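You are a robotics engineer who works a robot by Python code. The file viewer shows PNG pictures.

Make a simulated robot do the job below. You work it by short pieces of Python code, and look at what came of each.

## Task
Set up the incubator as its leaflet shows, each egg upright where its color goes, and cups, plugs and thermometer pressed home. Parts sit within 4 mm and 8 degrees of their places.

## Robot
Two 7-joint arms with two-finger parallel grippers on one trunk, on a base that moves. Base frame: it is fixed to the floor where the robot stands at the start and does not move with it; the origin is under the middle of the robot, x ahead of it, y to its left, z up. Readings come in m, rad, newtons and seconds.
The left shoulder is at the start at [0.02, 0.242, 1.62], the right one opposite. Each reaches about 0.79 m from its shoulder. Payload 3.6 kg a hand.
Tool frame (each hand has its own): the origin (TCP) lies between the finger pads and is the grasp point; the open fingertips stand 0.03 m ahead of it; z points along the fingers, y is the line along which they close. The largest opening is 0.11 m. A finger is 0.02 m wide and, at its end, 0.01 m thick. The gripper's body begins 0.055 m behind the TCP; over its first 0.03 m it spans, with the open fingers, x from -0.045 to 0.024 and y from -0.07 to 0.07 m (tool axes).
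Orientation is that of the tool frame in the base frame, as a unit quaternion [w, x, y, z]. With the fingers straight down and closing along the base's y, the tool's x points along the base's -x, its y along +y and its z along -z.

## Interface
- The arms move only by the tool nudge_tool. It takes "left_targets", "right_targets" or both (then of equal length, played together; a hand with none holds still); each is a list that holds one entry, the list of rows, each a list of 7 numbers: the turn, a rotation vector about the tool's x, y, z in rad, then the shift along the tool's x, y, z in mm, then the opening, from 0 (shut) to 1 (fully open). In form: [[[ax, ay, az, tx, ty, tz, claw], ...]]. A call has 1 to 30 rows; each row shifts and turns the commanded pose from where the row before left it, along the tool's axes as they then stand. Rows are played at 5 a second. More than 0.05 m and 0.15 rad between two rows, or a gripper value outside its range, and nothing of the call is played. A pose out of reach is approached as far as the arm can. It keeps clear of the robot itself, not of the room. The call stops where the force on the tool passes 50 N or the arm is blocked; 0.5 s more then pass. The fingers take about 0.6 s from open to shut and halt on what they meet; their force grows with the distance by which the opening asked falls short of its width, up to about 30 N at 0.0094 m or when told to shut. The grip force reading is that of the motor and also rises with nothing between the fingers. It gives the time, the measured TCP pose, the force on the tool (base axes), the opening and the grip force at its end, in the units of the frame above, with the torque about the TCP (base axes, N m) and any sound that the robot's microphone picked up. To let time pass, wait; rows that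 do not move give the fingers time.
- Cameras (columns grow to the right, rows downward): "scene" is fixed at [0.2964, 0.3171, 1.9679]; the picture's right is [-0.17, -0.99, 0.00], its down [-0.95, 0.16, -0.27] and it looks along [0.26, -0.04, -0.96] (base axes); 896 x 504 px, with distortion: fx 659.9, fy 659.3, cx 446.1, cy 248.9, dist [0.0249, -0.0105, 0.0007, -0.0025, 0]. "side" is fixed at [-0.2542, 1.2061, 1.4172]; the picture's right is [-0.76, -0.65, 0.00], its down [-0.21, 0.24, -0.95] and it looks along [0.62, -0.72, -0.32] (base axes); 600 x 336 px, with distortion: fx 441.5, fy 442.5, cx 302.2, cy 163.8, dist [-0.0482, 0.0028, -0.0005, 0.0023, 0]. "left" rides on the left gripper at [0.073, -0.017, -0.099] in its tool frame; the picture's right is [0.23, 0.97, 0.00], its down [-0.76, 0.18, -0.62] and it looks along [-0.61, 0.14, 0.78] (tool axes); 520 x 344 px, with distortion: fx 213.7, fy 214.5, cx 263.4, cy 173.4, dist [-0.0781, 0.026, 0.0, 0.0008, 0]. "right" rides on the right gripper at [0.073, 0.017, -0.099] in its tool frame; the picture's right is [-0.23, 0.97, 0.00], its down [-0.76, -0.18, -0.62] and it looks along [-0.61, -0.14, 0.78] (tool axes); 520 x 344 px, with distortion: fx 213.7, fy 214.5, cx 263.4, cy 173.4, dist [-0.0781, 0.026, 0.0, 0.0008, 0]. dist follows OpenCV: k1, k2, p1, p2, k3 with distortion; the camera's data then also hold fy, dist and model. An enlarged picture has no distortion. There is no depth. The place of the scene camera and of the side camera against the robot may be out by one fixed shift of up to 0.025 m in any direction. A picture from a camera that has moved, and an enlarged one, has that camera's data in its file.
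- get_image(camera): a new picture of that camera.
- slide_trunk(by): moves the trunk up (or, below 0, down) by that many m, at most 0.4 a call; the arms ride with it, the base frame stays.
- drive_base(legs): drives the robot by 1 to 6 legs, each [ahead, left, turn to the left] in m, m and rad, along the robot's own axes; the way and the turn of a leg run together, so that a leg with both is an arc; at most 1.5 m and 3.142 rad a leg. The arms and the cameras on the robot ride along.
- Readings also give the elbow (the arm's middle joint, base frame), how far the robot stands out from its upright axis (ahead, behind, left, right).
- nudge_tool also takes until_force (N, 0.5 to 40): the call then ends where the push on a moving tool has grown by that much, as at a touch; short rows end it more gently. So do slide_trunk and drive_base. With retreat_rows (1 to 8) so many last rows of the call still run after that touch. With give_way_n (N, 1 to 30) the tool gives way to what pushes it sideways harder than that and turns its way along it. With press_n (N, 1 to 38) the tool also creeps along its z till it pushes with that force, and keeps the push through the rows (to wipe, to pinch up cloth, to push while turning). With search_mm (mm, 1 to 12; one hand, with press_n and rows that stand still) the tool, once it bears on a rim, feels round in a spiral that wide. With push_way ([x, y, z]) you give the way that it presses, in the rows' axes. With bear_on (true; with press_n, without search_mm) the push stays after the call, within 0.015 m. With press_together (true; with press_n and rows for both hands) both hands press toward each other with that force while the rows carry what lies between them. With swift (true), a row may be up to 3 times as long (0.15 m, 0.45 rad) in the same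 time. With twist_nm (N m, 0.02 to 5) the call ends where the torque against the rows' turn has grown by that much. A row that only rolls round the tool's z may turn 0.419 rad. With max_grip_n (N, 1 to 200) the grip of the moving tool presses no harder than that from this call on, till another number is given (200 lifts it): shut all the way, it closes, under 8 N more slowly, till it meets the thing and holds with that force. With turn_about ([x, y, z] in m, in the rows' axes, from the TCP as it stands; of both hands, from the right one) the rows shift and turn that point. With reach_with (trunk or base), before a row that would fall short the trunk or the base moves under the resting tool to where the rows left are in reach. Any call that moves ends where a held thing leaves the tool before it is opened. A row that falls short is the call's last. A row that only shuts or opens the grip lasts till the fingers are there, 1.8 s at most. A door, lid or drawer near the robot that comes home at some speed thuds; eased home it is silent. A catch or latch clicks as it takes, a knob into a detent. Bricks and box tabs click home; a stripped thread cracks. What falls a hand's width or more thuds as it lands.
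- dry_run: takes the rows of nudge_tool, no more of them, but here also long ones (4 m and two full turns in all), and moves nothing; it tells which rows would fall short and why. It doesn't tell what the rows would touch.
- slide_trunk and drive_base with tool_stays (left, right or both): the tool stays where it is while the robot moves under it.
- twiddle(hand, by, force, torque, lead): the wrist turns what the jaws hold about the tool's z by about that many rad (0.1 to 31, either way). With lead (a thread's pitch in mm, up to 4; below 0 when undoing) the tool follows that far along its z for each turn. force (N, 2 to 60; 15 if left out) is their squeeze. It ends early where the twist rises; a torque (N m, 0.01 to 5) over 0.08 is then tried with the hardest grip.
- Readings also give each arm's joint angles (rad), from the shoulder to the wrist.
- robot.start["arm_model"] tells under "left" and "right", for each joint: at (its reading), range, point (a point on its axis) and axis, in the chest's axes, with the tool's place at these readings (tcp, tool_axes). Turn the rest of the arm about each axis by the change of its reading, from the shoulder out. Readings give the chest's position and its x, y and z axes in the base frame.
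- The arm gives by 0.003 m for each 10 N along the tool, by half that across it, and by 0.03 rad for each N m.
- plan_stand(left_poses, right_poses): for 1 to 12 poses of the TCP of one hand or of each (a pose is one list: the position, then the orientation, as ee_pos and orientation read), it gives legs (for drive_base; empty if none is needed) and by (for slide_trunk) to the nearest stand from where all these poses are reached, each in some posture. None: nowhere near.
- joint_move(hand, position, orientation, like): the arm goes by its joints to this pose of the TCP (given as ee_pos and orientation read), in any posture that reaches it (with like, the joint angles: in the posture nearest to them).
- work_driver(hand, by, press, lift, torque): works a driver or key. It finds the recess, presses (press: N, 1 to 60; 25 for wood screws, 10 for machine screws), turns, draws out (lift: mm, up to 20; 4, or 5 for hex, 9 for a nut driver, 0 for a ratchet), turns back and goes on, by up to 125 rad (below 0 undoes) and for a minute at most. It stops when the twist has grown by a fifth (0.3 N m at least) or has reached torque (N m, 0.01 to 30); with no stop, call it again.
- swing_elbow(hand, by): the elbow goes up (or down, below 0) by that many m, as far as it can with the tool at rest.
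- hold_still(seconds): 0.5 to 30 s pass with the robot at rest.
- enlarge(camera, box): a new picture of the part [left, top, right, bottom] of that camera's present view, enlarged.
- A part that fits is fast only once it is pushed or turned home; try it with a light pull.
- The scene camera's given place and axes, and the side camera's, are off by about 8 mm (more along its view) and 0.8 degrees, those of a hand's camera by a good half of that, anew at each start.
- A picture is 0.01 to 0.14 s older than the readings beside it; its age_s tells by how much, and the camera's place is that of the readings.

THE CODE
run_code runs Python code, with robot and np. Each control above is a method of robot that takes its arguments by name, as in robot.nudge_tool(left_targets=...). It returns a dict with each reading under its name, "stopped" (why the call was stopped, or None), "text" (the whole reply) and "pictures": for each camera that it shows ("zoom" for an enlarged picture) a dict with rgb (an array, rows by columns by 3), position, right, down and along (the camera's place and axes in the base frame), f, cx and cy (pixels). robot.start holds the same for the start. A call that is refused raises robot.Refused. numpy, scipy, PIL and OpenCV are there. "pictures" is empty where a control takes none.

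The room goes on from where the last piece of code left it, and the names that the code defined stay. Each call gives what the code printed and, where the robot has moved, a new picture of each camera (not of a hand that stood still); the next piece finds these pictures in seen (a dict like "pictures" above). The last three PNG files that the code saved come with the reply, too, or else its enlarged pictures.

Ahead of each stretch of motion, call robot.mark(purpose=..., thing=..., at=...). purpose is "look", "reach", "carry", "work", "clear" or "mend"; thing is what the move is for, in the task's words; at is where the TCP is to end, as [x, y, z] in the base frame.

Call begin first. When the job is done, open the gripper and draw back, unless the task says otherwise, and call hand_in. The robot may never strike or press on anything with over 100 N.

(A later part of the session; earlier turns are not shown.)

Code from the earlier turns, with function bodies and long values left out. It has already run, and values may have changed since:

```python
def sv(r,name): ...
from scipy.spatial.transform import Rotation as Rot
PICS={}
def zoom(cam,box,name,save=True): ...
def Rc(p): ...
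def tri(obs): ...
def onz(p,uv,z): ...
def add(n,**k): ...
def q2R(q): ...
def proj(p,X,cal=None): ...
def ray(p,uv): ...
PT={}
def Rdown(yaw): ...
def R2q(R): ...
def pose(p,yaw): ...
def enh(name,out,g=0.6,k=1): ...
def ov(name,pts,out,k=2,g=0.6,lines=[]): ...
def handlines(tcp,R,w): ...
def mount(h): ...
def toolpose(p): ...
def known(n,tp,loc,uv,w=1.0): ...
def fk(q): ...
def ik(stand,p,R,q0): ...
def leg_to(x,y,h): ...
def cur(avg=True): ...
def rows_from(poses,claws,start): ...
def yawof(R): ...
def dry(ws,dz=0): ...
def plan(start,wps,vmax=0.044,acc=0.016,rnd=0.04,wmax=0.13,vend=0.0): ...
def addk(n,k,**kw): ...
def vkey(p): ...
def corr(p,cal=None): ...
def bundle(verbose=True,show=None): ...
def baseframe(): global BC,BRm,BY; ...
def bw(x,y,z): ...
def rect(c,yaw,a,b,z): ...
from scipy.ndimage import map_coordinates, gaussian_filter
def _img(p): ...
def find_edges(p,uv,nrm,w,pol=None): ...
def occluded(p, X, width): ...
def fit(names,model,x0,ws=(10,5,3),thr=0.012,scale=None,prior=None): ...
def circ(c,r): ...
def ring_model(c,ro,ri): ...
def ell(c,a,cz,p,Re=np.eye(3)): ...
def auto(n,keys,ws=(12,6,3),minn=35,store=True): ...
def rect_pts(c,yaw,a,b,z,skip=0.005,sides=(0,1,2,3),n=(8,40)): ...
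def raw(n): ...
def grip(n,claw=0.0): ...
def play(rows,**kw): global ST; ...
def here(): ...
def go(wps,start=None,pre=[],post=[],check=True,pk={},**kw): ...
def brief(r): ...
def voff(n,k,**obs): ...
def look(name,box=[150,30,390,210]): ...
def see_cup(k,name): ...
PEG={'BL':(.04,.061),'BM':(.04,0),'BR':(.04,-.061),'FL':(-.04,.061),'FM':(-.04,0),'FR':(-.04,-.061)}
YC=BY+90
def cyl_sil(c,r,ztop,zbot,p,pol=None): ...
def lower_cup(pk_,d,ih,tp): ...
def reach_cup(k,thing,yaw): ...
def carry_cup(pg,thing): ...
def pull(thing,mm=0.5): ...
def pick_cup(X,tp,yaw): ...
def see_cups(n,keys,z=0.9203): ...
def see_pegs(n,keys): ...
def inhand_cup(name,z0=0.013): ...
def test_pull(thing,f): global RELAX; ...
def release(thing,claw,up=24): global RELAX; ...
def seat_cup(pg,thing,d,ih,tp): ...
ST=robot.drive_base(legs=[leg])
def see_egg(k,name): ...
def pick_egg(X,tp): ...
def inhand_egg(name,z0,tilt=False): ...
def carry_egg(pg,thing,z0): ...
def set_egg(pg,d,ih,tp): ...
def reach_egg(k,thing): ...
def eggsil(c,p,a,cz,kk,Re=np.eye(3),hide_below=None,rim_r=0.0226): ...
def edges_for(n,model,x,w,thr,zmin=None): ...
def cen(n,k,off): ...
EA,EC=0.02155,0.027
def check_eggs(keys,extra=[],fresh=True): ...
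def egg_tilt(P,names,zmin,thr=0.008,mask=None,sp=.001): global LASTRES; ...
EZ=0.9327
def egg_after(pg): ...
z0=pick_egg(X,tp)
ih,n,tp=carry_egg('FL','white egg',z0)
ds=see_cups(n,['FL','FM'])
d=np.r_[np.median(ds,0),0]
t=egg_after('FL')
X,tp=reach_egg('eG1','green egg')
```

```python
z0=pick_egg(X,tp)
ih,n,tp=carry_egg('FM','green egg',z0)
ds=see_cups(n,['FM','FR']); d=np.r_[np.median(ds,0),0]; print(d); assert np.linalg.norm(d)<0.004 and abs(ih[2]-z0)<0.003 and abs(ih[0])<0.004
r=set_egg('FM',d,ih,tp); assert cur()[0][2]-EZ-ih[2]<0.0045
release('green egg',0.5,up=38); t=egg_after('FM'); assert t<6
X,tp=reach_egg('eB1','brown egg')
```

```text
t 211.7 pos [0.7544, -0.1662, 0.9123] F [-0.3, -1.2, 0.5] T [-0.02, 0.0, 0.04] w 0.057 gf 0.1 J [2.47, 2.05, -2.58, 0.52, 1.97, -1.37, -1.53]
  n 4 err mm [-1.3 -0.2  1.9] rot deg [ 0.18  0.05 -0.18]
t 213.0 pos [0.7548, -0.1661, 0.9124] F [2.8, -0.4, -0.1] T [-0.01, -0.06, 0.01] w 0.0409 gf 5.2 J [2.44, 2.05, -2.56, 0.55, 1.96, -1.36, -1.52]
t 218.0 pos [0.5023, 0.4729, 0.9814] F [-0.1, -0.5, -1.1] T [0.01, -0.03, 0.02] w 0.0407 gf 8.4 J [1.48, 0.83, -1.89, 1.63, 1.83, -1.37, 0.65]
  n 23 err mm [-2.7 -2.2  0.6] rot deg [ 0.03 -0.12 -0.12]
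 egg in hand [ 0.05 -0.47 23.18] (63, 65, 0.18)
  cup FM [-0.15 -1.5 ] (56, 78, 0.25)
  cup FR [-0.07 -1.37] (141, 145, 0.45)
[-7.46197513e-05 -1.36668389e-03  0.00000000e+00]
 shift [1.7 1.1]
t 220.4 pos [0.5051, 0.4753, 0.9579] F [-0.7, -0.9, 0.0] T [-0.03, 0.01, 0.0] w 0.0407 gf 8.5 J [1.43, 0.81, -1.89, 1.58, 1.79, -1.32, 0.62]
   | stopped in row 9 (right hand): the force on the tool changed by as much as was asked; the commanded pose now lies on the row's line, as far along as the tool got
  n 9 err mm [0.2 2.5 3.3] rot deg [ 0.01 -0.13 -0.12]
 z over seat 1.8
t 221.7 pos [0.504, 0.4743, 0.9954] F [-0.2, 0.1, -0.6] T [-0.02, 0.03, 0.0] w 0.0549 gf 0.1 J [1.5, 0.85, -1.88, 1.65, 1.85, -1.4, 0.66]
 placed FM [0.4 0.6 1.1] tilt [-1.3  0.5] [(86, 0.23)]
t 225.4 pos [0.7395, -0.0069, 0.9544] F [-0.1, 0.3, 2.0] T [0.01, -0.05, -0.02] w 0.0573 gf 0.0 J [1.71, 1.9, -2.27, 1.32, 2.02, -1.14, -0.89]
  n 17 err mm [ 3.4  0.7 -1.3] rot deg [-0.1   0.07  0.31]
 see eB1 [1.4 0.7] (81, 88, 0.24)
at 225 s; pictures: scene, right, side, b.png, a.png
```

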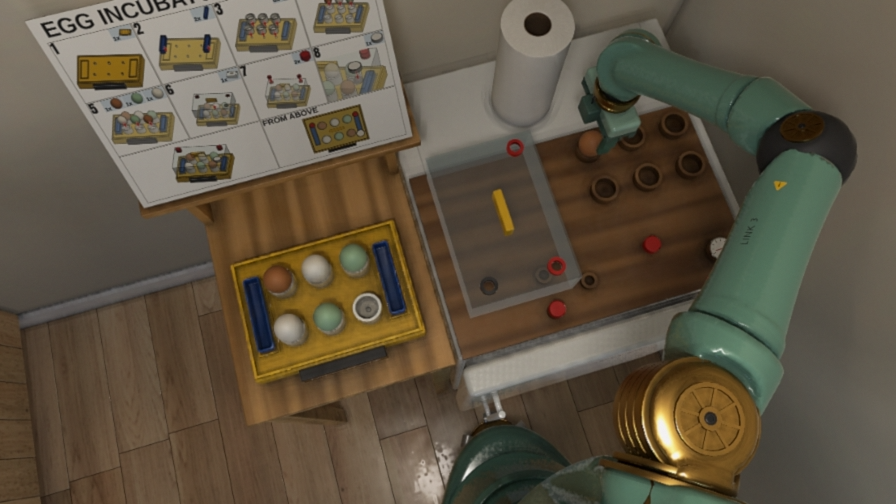

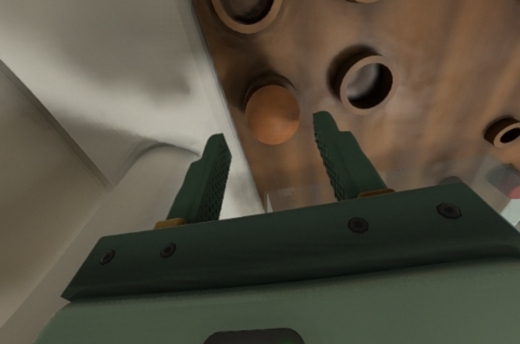

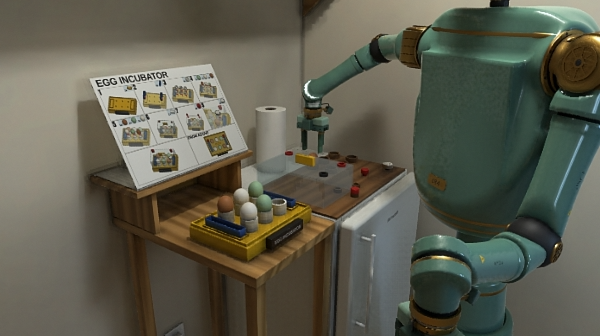

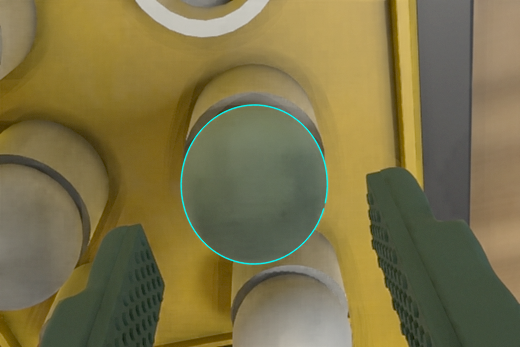

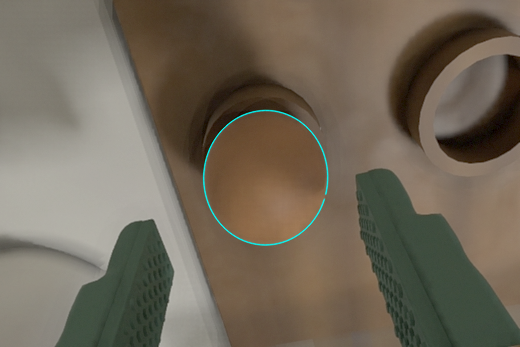

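```python
z0=pick_egg(X,tp)
ih,n,tp=carry_egg('FR','brown egg',z0)
P=bw(*PEG['FR'],0.9203); x,q=fit(n,lambda x,p:ring_model(np.r_[x,0.9203],0.0226,0.0183),P[:2],ws=(7,4,3),prior=[.01,.01]); d=np.r_[x-P[:2],0]; print(d,q)
assert q[0]>40 and np.linalg.norm(d)<0.004 and abs(ih[2]-z0)<0.003 and abs(ih[0])<0.004
r=set_egg('FR',d,ih,tp); assert cur()[0][2]-EZ-ih[2]<0.0045
release('brown egg',0.5,up=38); t=egg_after('FR')
zoom('scene',[400,120,600,320],'S30',False)
ov('S30',[PT[k] for k in('lFL','lNR','rr1','rr2','br','wr','p1')],'c.png',k=2)
```

```text
t 226.5 pos [0.7356, -0.0073, 0.9101] F [0.0, -1.2, 0.2] T [0.01, 0.0, 0.0] w 0.0573 gf 0.0 J [1.8, 1.78, -2.58, 1.22, 2.12, -0.91, -1.02]
  n 4 err mm [-1.9 -0.   0.2] rot deg [-0.1   0.11  0.31]
t 228.0 pos [0.7358, -0.0072, 0.9101] F [2.8, -0.6, 1.9] T [0.0, -0.05, 0.0] w 0.0408 gf 8.3 J [1.78, 1.78, -2.57, 1.23, 2.12, -0.9, -1.02]
t 232.0 pos [0.512, 0.414, 0.9806] F [-0.5, 0.3, -0.4] T [0.01, 0.0, 0.05] w 0.0408 gf 7.9 J [1.35, 1.04, -1.75, 1.83, 1.74, -1.44, 0.68]
  n 18 err mm [ 0.2 -0.4  2. ] rot deg [-0.02 -0.07  0.04]
 egg in hand [ 0.14 -0.45 22.42] (60, 67, 0.21)
[ 0.00120765 -0.00022166  0.        ] (52, 76, 0.27)
 shift [-0.1  0.3]
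t 234.3 pos [0.5126, 0.4153, 0.9582] F [0.4, 0.0, 0.3] T [0.01, 0.01, -0.01] w 0.0408 gf 8.5 J [1.31, 1.01, -1.75, 1.79, 1.69, -1.39, 0.66]
   | stopped in row 9 (right hand): the force on the tool changed by as much as was asked; the commanded pose now lies on the row's line, as far along as the tool got
  n 9 err mm [-0.3  0.7  4.7] rot deg [ 0.06 -0.07  0.  ]
 z over seat 3.2
t 235.3 pos [0.513, 0.4146, 0.9967] F [0.0, -0.1, 0.5] T [-0.04, 0.01, -0.03] w 0.0552 gf 0.1 J [1.38, 1.06, -1.73, 1.86, 1.78, -1.49, 0.7]
 placed FR [ 0.3 -1.3  2.4] tilt [-21.    2.3] [(86, 0.57)]
at 235 s; pictures: scene, right, side, a.png, b.png, c.png
```

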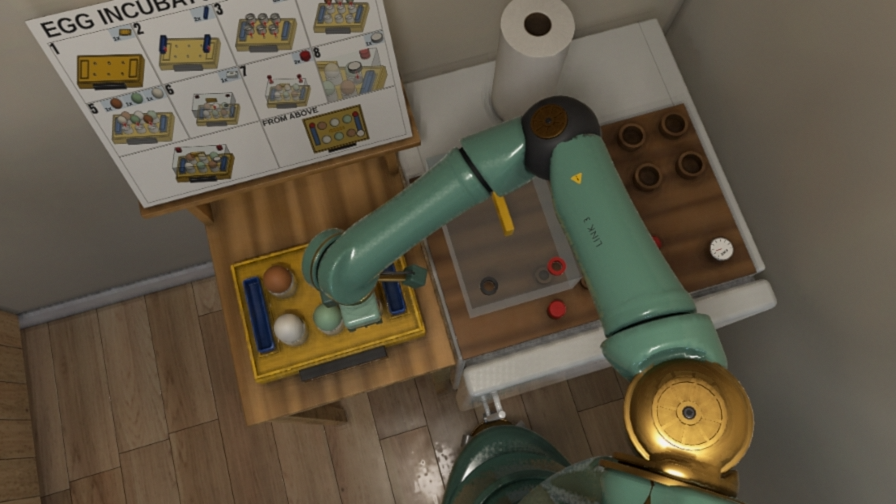

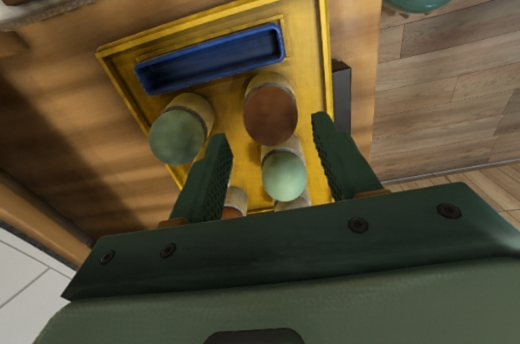

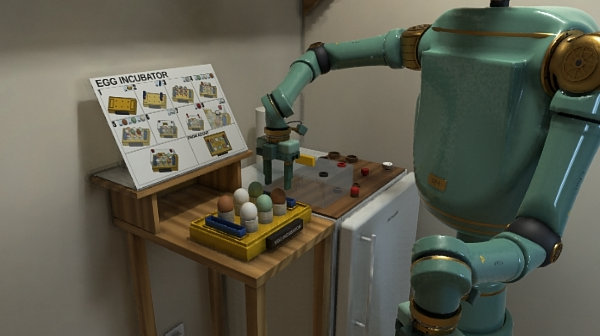

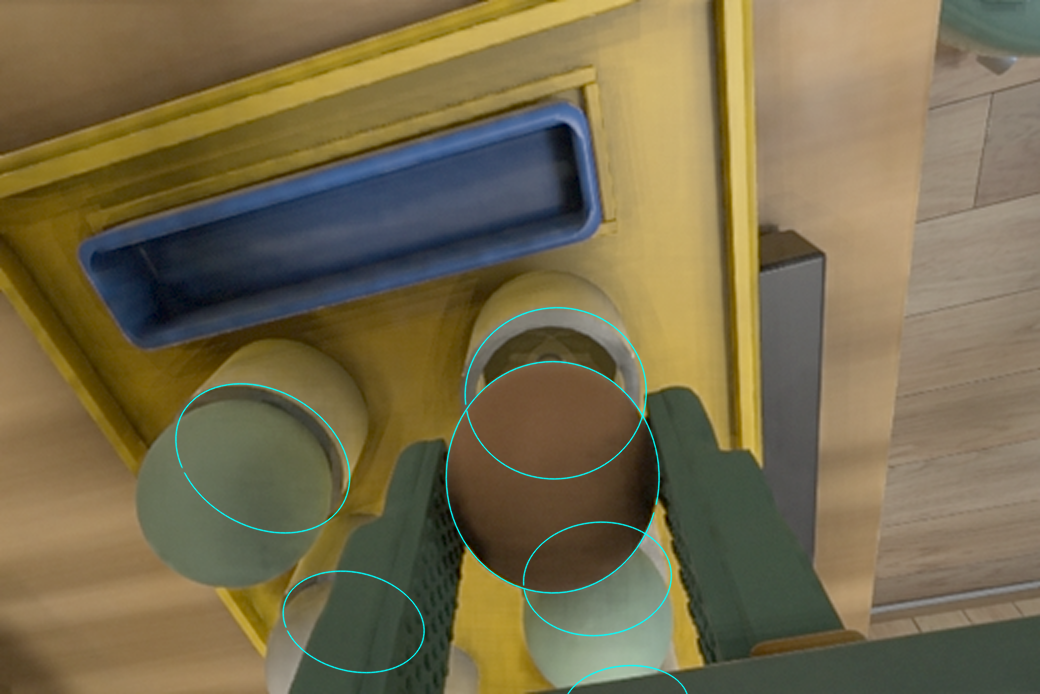

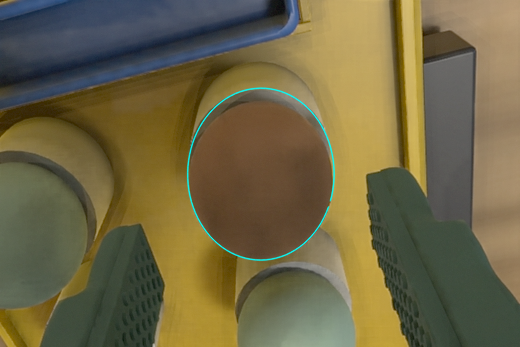

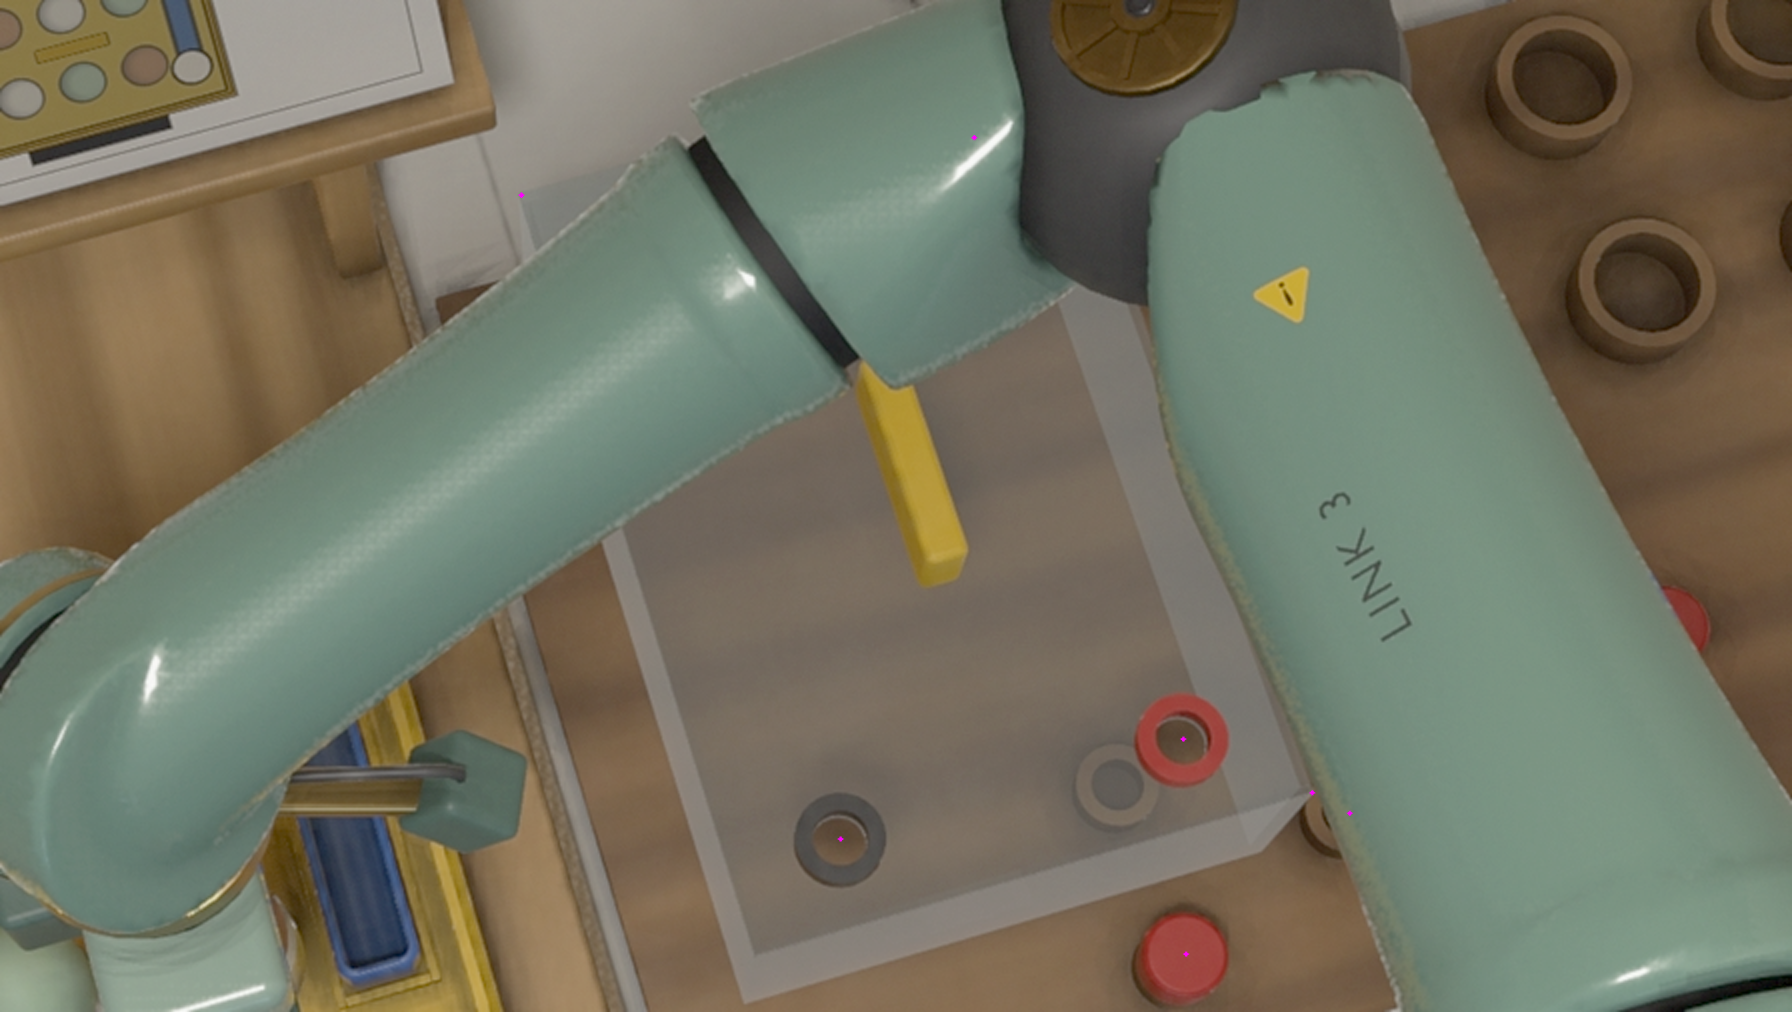

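```python
n='RaFR_'; p=PICS[n]; a=p['rgb'].astype(float)
red=(a[...,0]-a[...,1])/(a.sum(2)+10)
g=gaussian_filter(np.clip((red-0.04)/0.10,0,1),0.8); p['_g']=np.stack([g]*3,-1)
x,q,mods=egg_tilt(bw(*PEG['FR'],EZ),[n],0.9215,thr=0.05,sp=0.0015); print(((x[:3]-bw(*PEG['FR'],EZ))*1000).round(1),np.degrees(x[3:5]).round(1),q)
ov(n,[],'b.png',k=2,lines=[mods[0](x,p)[0]])
# lid geometry
zl=PT['lFL'][2]
C=[onz(PICS['S0lid'],np.array(uv)/2,zl) for uv in[(521,194),(1047,49),(1312,793)]]+[onz(PICS['S30'],np.array((754,957))/2,zl)]
C=np.array(C); LC=C.mean(0); d=C[0]+C[1]-C[2]-C[3]; LY=np.degrees(np.arctan2(d[1],d[0])); print(C.round(4),LC,LY)
Rl=Rot.from_euler('z',LY,degrees=True).as_matrix()
print(((C-LC)@Rl*1000).round(1)); print({k:((PT[k]-LC)@Rl*1000).round(1) for k in('rr1','rr2','br')})
H=[tri([(PICS['S0lid'],(880/2,355/2)),(PICS['D0lid'],(570/2,131/2))])[0],tri([(PICS['S0lid'],(947/2,558/2)),(PICS['D0lid'],(735/2,163/2))])[0]]; print(H,((np.array(H)-LC)@Rl*1000).round(1))
ov('D0lid',[],'c.png',k=2,lines=[rect(LC,LY,.07,.012,0.9755),rect(LC,LY,.07,.012,zl),rect(LC,LY,.26,.18,zl),rect(LC,LY,.26,.18,0.857)])
```

```text
[0.7 1.1 0.7] [-5.2 -2.2] [(80, 0.23)]
[[0.7348 0.2827 0.9451]
 [0.7555 0.1045 0.9451]
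 [0.4966 0.0758 0.9451]
 [0.4762 0.2542 0.9451]] [0.61577211 0.17930515 0.94512691] 6.296142344335083
[[ 129.6   89.7    0. ]
 [ 130.7  -89.7    0. ]
 [-129.8  -89.8    0. ]
 [-130.6   89.8    0. ]]
{'rr1': array([-103.6,  -55.3,    8. ]), 'rr2': array([104.6, -55.1,   8. ]), 'br': array([-104.1,   54.9,    8. ])}
[array([0.64948233, 0.18314004, 0.97481922]), array([0.58126575, 0.17622667, 0.97651137])] [[ 33.9   0.1  29.7]
 [-34.6   0.7  31.4]]
at 235 s; pictures: b.png, c.png
```

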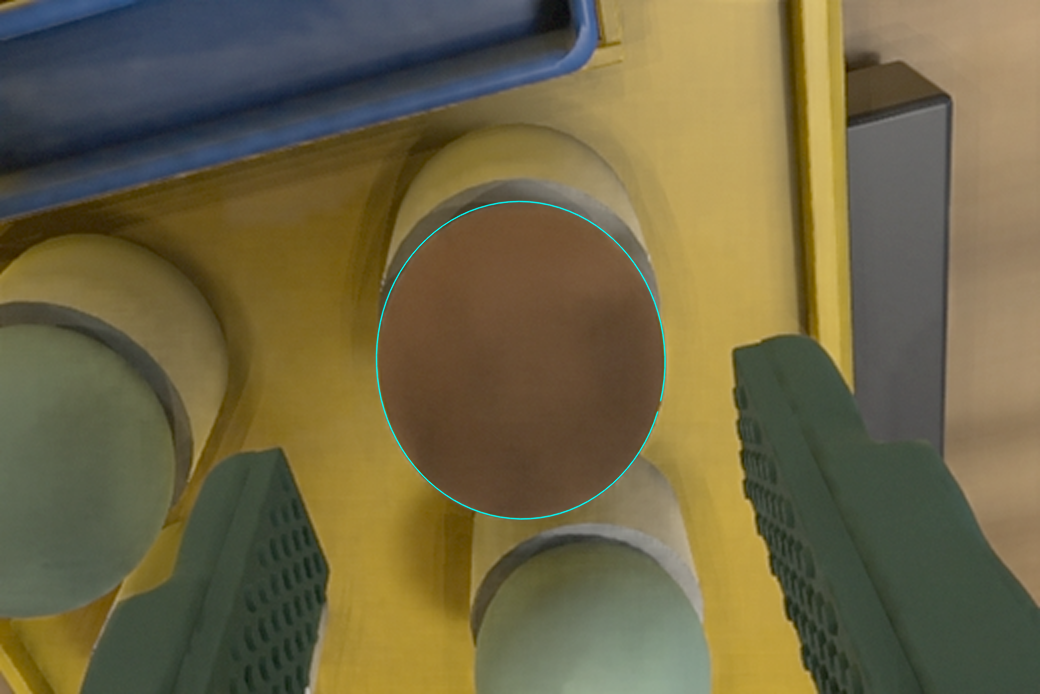

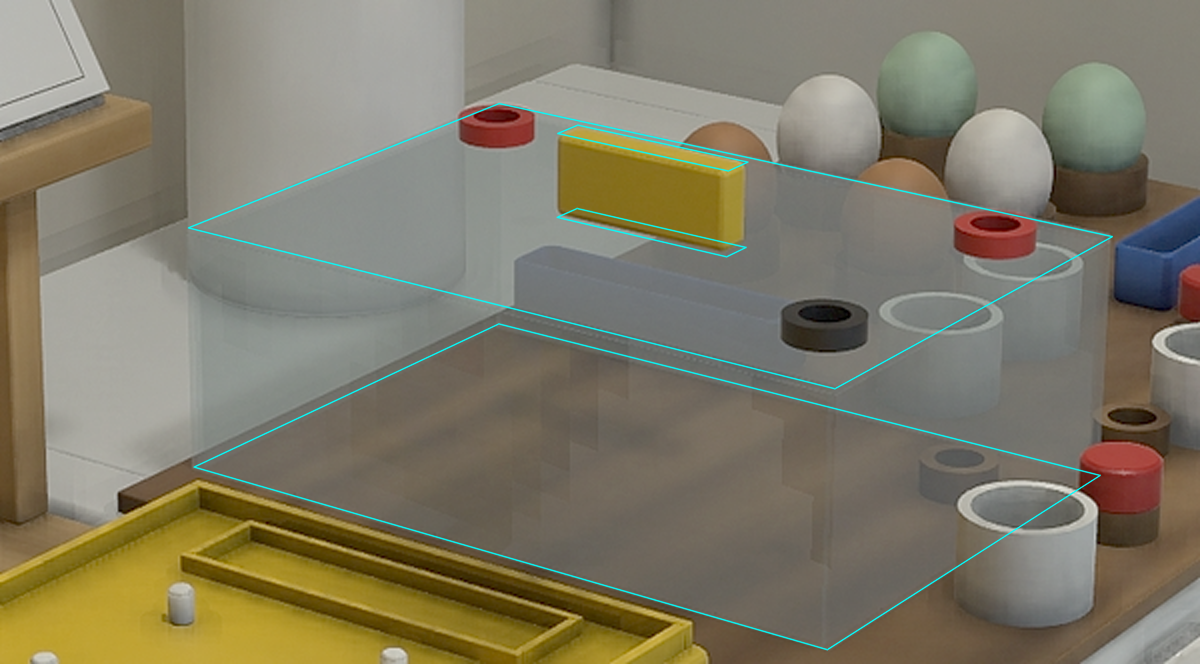

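```python
robot.mark(purpose='reach',thing='lid',at=[float(LC[0]),float(LC[1]),0.981]); c=cur()[0]
go([((c[0]+0.01,c[1]-0.03,1.035),YC-5,0.45),((LC[0],LC[1]+0.01,1.045),LY,0.28),((LC[0],LC[1],1.02),LY,0.28)],pk=dict(rnd=0.03))
n,tp=look('R31',[150,30,390,210])
ov(n,[],'a.png',k=2,lines=[rect(LC,LY,.07,.012,0.9755),rect(LC,LY,.07,.012,zl)])
def check_eggs_hi(keys):
    out={}
    for k in keys:
        P=bw(*PEG[k],EZ)+[0,0.0002,0]; u=proj(PICS['S0'],P); zoom('scene',[int(u[0]-40),int(u[1]-22),int(u[0]+40),int(u[1]+23)],'Sb'+k,False)
        u=proj(PICS['D0'],P); zoom('side',[int(u[0]-25),int(u[1]-15),int(u[0]+25),int(u[1]+13)],'Db'+k,False)
        x,q,mods=egg_tilt(P,['Sb'+k],0.9215); print(k,((x[:3]-P)*1000).round(1),'tilt',np.degrees(x[3:5]).round(1),q); out[k]=(x,mods)
    return out
o=check_eggs_hi(list(PEG)); x,mods=o['FR']
ov('SbFR',[],'b.png',k=1,lines=[mods[0](x,PICS['SbFR'])[0]])
ov('DbFR',[],'c.png',k=1,lines=[eggsil(bw(*PEG['FR'],EZ)+[0,0.0002,0],PICS['DbFR'],EA,EC,0)[0]])
print('shelf corner',tri([(PICS['S0lid'],(494/2,103/2)),(PICS['D0lid'],(150/2,105/2))]),tri([(PICS['S0lid'],(494/2,127/2)),(PICS['D0lid'],(150/2,150/2))]))
```

```text
t 239.5 pos [0.6155, 0.1788, 1.0187] F [-0.1, 0.0, 0.9] T [0.03, -0.03, 0.01] w 0.0369 gf 0.1 J [1.38, 1.82, -1.79, 2.05, 1.79, -1.35, 1.64]
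  n 16 err mm [-0.5  0.  -1.2] rot deg [ 0.06  0.03 -0.1 ]
BL [ 0.1  0.1 -0.2] tilt [-0.7 -0.9] [(78, 0.28)]
BM [ 0.2  0.1 -0.3] tilt [ 0.5 -1.2] [(85, 0.24)]
BR [0.4 0.  0.1] tilt [-0.1  1.6] [(85, 0.25)]
FL [0.2 0.3 0.1] tilt [-0.8 -1. ] [(88, 0.25)]
FM [ 0.3  0.2 -0.1] tilt [-0.5  1.3] [(79, 0.23)]
FR [ 0.2  0.3 -0.5] tilt [-2.7 -0.1] [(87, 0.24)]
shelf corner (array([0.74806517, 0.28742032, 0.98712366]), [np.float64(0.4), np.float64(0.4)]) (array([0.74740291, 0.28829488, 0.97134532]), [np.float64(0.2), np.float64(0.2)])
at 239 s; pictures: scene, right, side, a.png, b.png, c.png
```

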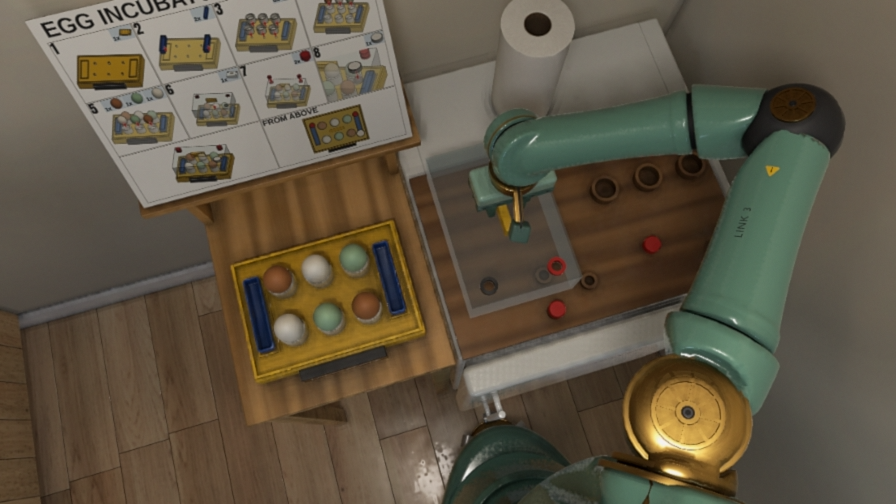

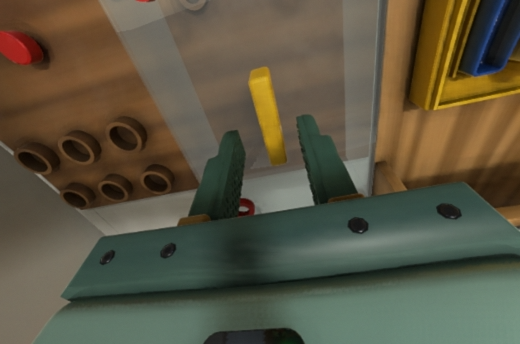

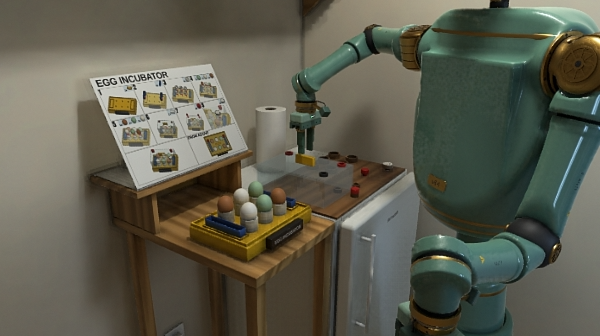

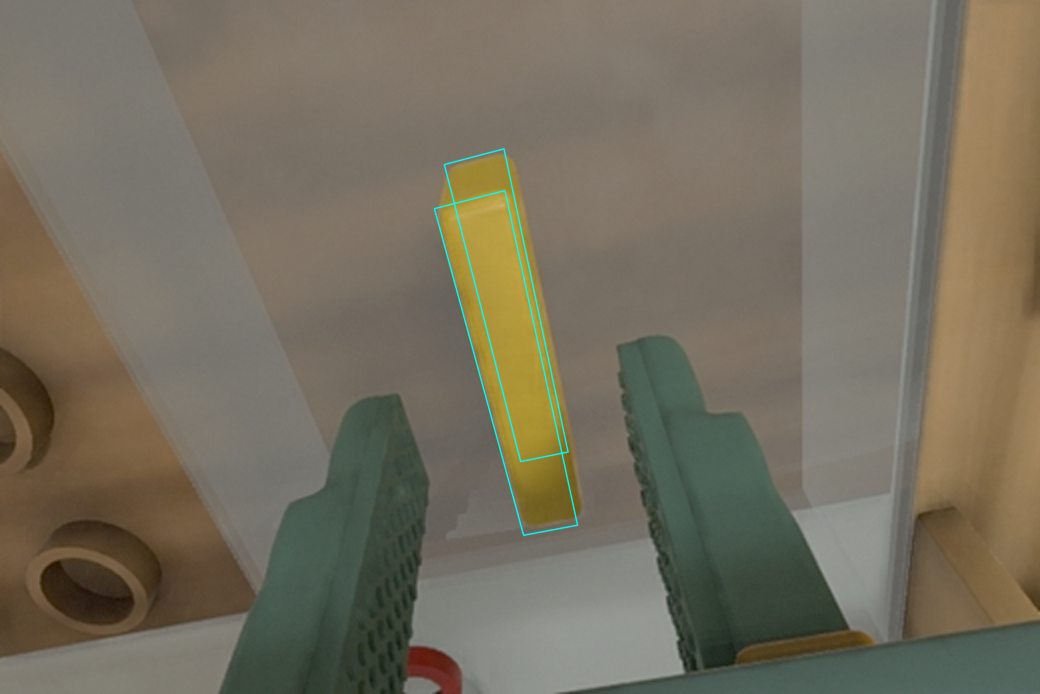

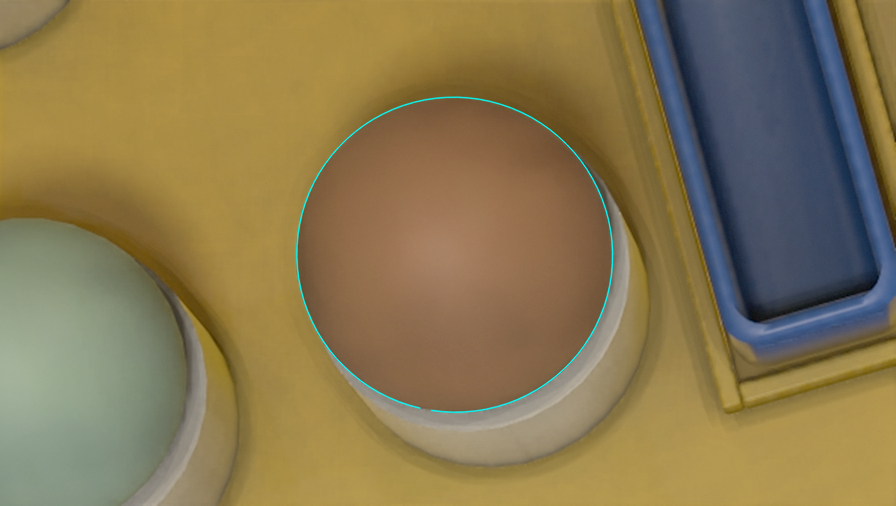

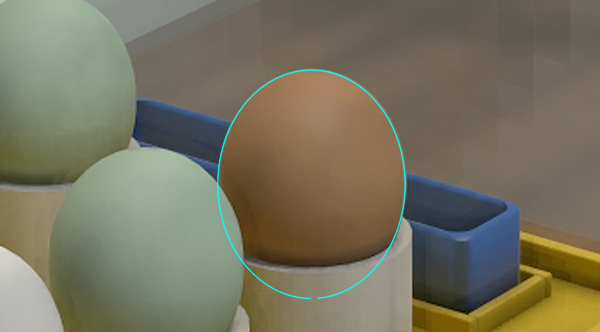

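```python
T=LC+Rl@np.array([0,0.0013,0])
go([((T[0],T[1],0.998),LY,None),((T[0],T[1],0.981),LY,None)],start=tp,pk=dict(vmax=0.015,acc=0.01))
grip(200); print(ST['right_grip_width'])
c=cur()[0]; LZ=c[2]-0.857
tg=np.r_[BC+[0.0002,0.0003],1.05]
W=[((c[0],c[1],c[2]+0.018),LY,0),((c[0]-0.004,c[1]-0.012,c[2]+0.04),LY,0),((0.565,0.18,1.10),LY+12,0),((0.535,0.30,1.125),LY+60,0),((tg[0]-0.005,tg[1]-0.03,1.125),YC,0),((tg[0],tg[1],1.10),YC,0),(tg,YC,0)]
poses,cl=plan(here(),W,vmax=0.03,acc=0.009,rnd=0.03,wmax=0.11); print(len(poses))
sA=np.array([0.748,0.288]); sB=np.array([0.709,0.72]); sd=(sB-sA)/np.linalg.norm(sB-sA); sn=np.array([sd[1],-sd[0]])
for p_,R_ in poses:
    out=rect_pts(p_,yawof(R_),.26,.18,0,skip=0,n=(20,30))[0][:,:2]; a=(out-sA)@sn; b=(out-sA)@sd
    dsh=np.min(np.hypot(np.minimum(a,0),np.minimum(b,0))); dto=np.min(np.linalg.norm(out-[0.864,0.088],axis=1))-0.06
    de=min(np.min(np.linalg.norm(out-bw(*PEG[k],0)[:2],axis=1)) for k in PEG)-0.0226
    print(p_.round(3),round(yawof(R_)),'bottom',round(p_[2]-LZ,3),'shelf',round(dsh,3),'towel',round(dto,3),'eggs',round(de,3),'plug',round(np.min(np.linalg.norm(out-PT['p1'][:2],axis=1))-0.014,3))
print(robot.dry_run(right_targets=[rows_from(poses,cl,here())[:30]])['text'])
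```

```text
t 240.8 pos [0.6169, 0.181, 0.9803] F [0.6, 0.0, 0.0] T [0.01, -0.02, 0.01] w 0.0315 gf 0.0 J [1.33, 1.74, -1.87, 1.98, 1.7, -1.2, 1.61]
  n 4 err mm [ 1.7  0.2 -0.5] rot deg [-0.16  0.3  -0.09]
t 241.4 pos [0.6172, 0.1811, 0.98] F [0.3, -0.2, 0.8] T [0.05, 0.04, 0.04] w 0.0139 gf 29.9 J [1.33, 1.74, -1.87, 1.98, 1.7, -1.2, 1.61]
0.0139
24
[0.618 0.181 0.987] 6 bottom 0.864 shelf 0.012 towel 0.049 eggs 0.131 plug 0.016
[0.617 0.179 1.002] 6 bottom 0.878 shelf 0.013 towel 0.049 eggs 0.133 plug 0.015
[0.612 0.17  1.022] 7 bottom 0.899 shelf 0.022 towel 0.053 eggs 0.141 plug 0.009
[0.597 0.173 1.048] 10 bottom 0.924 shelf 0.04 towel 0.064 eggs 0.135 plug -0.002
[0.582 0.176 1.073] 14 bottom 0.949 shelf 0.059 towel 0.078 eggs 0.125 plug -0.013
[0.57  0.183 1.091] 17 bottom 0.967 shelf 0.071 towel 0.091 eggs 0.111 plug -0.006
[0.564 0.192 1.1  ] 22 bottom 0.976 shelf 0.077 towel 0.101 eggs 0.092 plug -0.005
[0.559 0.205 1.105] 28 bottom 0.982 shelf 0.076 towel 0.118 eggs 0.065 plug -0.01
[0.555 0.22  1.108] 34 bottom 0.985 shelf 0.068 towel 0.14 eggs 0.037 plug -0.007
[0.551 0.236 1.112] 41 bottom 0.988 shelf 0.054 towel 0.166 eggs 0.012 plug 0.002
[0.547 0.251 1.115] 47 bottom 0.992 shelf 0.046 towel 0.192 eggs 0.004 plug 0.014
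[0.543 0.267 1.118] 53 bottom 0.995 shelf 0.052 towel 0.214 eggs 0.001 plug 0.027
[0.54  0.282 1.121] 59 bottom 0.998 shelf 0.059 towel 0.228 eggs -0.019 plug 0.04
[0.537 0.298 1.123] 65 bottom 1.0 shelf 0.066 towel 0.234 eggs -0.016 plug 0.055
[0.536 0.317 1.125] 70 bottom 1.001 shelf 0.071 towel 0.237 eggs -0.015 plug 0.073
[0.537 0.345 1.125] 75 bottom 1.002 shelf 0.077 towel 0.234 eggs -0.01 plug 0.099
[0.538 0.375 1.125] 81 bottom 1.002 shelf 0.083 towel 0.235 eggs -0.007 plug 0.126
[0.539 0.404 1.125] 87 bottom 1.002 shelf 0.091 towel 0.242 eggs -0.019 plug 0.151
[0.54  0.434 1.125] 93 bottom 1.002 shelf 0.1 towel 0.257 eggs -0.001 plug 0.172
[0.542 0.46  1.116] 97 bottom 0.993 shelf 0.096 towel 0.274 eggs 0.022 plug 0.194
[0.545 0.477 1.095] 97 bottom 0.972 shelf 0.092 towel 0.285 eggs 0.027 plug 0.211
[0.546 0.48  1.072] 97 bottom 0.949 shelf 0.091 towel 0.287 eggs 0.027 plug 0.214
[0.546 0.48  1.057] 97 bottom 0.933 shelf 0.091 towel 0.287 eggs 0.027 plug 0.214
[0.546 0.48  1.05 ] 97 bottom 0.927 shelf 0.091 towel 0.287 eggs 0.027 plug 0.214
every row is in reach
at 241 s; pictures: scene, right, side
```

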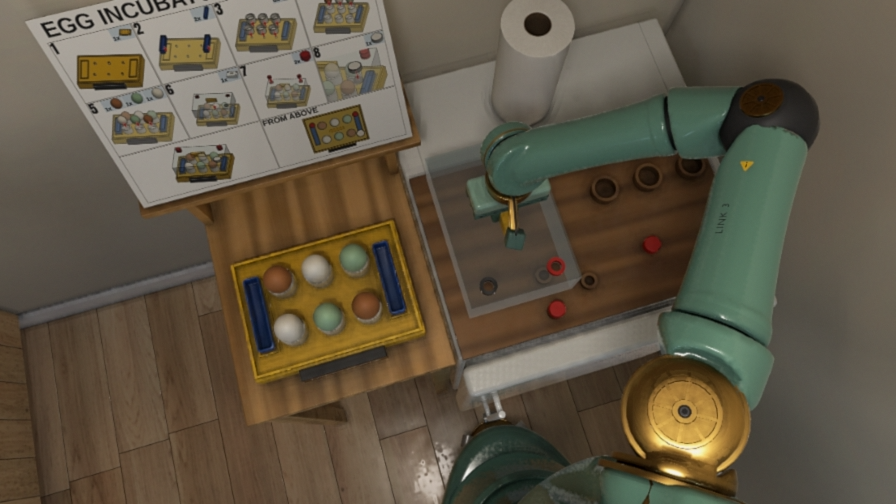

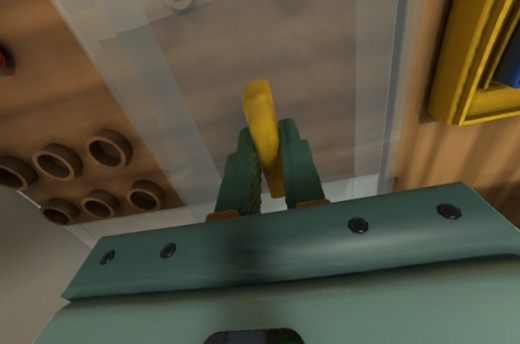

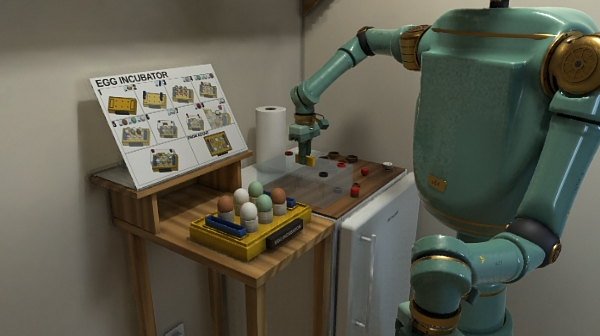

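```python
robot.mark(purpose='carry',thing='lid',at=[float(BC[0]),float(BC[1]),1.012])
go([((c[0],c[1],c[2]+0.025),LY,0),((c[0]-0.004,c[1]-0.012,c[2]+0.048),LY,0),((0.565,0.185,1.10),LY+14,0)],pk=dict(vmax=0.03,acc=0.009,rnd=0.03,wmax=0.11))
def lidlines(tp,off=(0,0),hz=LZ):
    t,R=tp; L=[]
    for z in(hz,hz-0.088):
        L.append(t+(np.array([[.13,.09,0],[.13,-.09,0],[-.13,-.09,0],[-.13,.09,0],[.13,.09,0]])+[off[0],off[1],z])@R.T)
    return L
zoom('side',[250,90,370,175],'D33',False); ov('D33',[],'a.png',k=2,lines=lidlines(cur(),(0.0014,0)))
```

```text
t 243.3 pos [0.5629, 0.1851, 1.1011] F [-0.2, 0.2, -4.6] T [-0.01, -0.04, -0.01] w 0.0139 gf 29.7 J [1.48, 1.93, -1.61, 2.32, 2.0, -1.69, 1.67]
  n 8 err mm [-1.7  0.1  1. ] rot deg [-0.11 -0.14 -0.17]
at 243 s; pictures: scene, right, side, a.png
```

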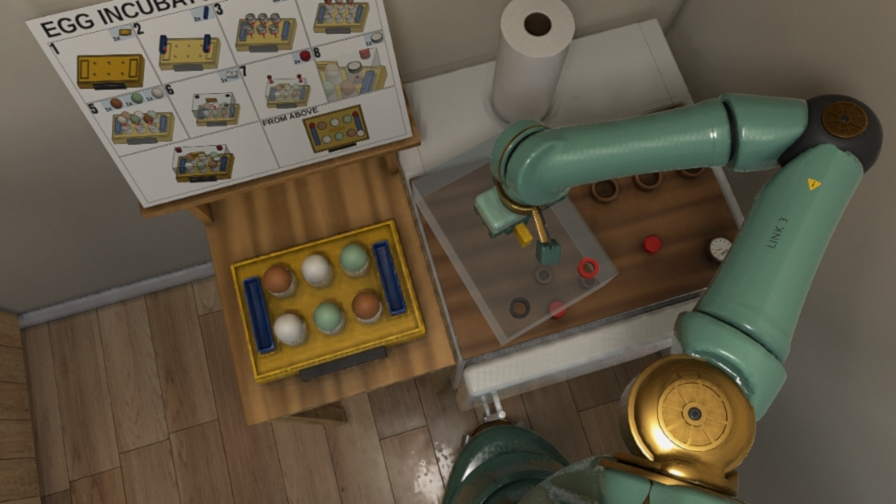

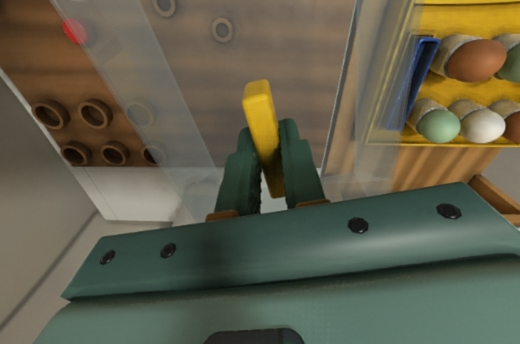

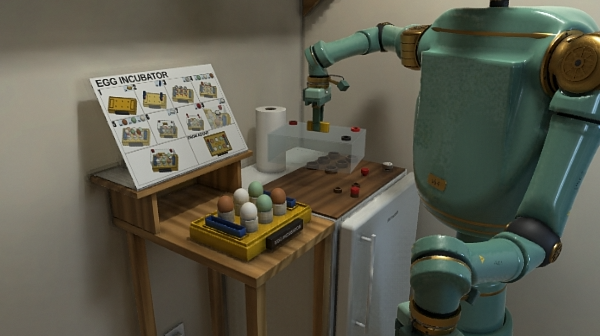

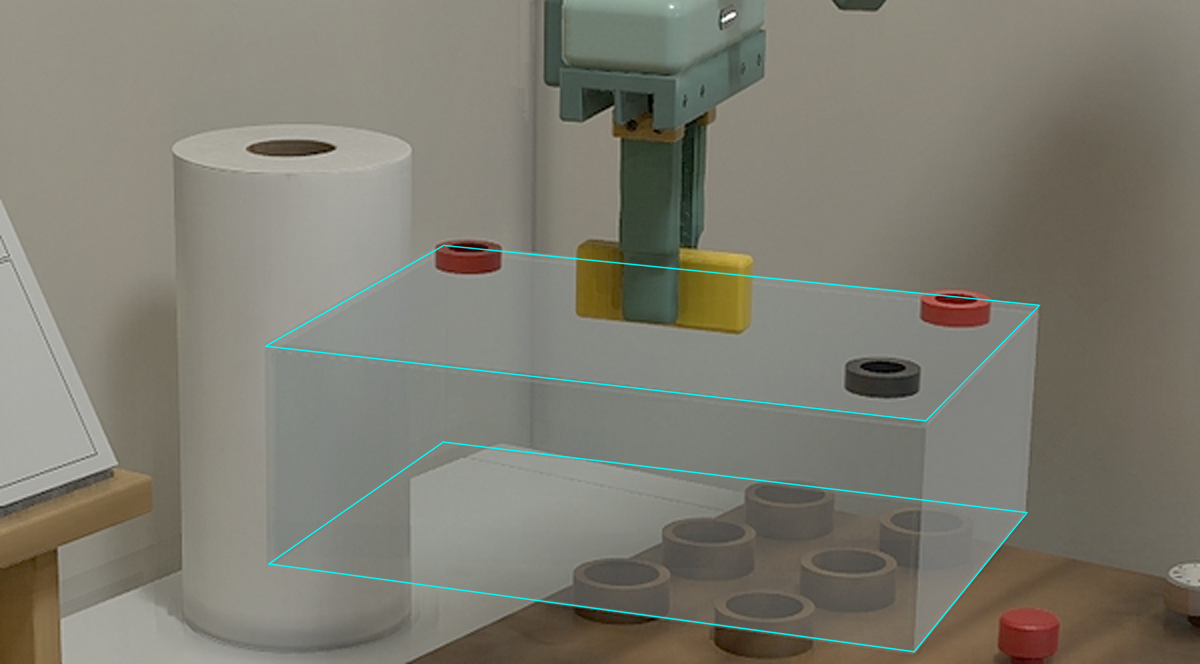

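```python
offL=np.array([0.0014,0,0]); tg=np.r_[BC+[0.0002,0.0003],1.047]-Rdown(YC)@offL
go([((0.535,0.30,1.125),LY+62,0),((tg[0]-0.003,tg[1]-0.02,1.125),YC,0),((tg[0],tg[1],1.10),YC,0),(tg,YC,0)],pk=dict(vmax=0.03,acc=0.009,rnd=0.025,wmax=0.11))
cp=cur(); LL_=lidlines(cp,(0.0014,0))
zoom('side',[180,150,320,260],'D34',False); ov('D34',[],'a.png',k=3,lines=LL_+[rect(BC+[0.0002,0.0003],BY,.1835,.263,0.8946)])
zoom('scene',[215,205,435,390],'S34',False); ov('S34',[],'b.png',k=2,lines=LL_)
```

```text
t 247.6 pos [0.5447, 0.4775, 1.048] F [-0.3, -0.4, -5.3] T [-0.02, 0.01, 0.02] w 0.0139 gf 30.2 J [1.34, 0.92, -1.46, 1.6, 1.94, -1.76, 0.65]
  n 19 err mm [-0.9 -2.7  0.2] rot deg [ 0.35  0.12 -0.16]
at 248 s; pictures: scene, right, side, a.png, b.png
```

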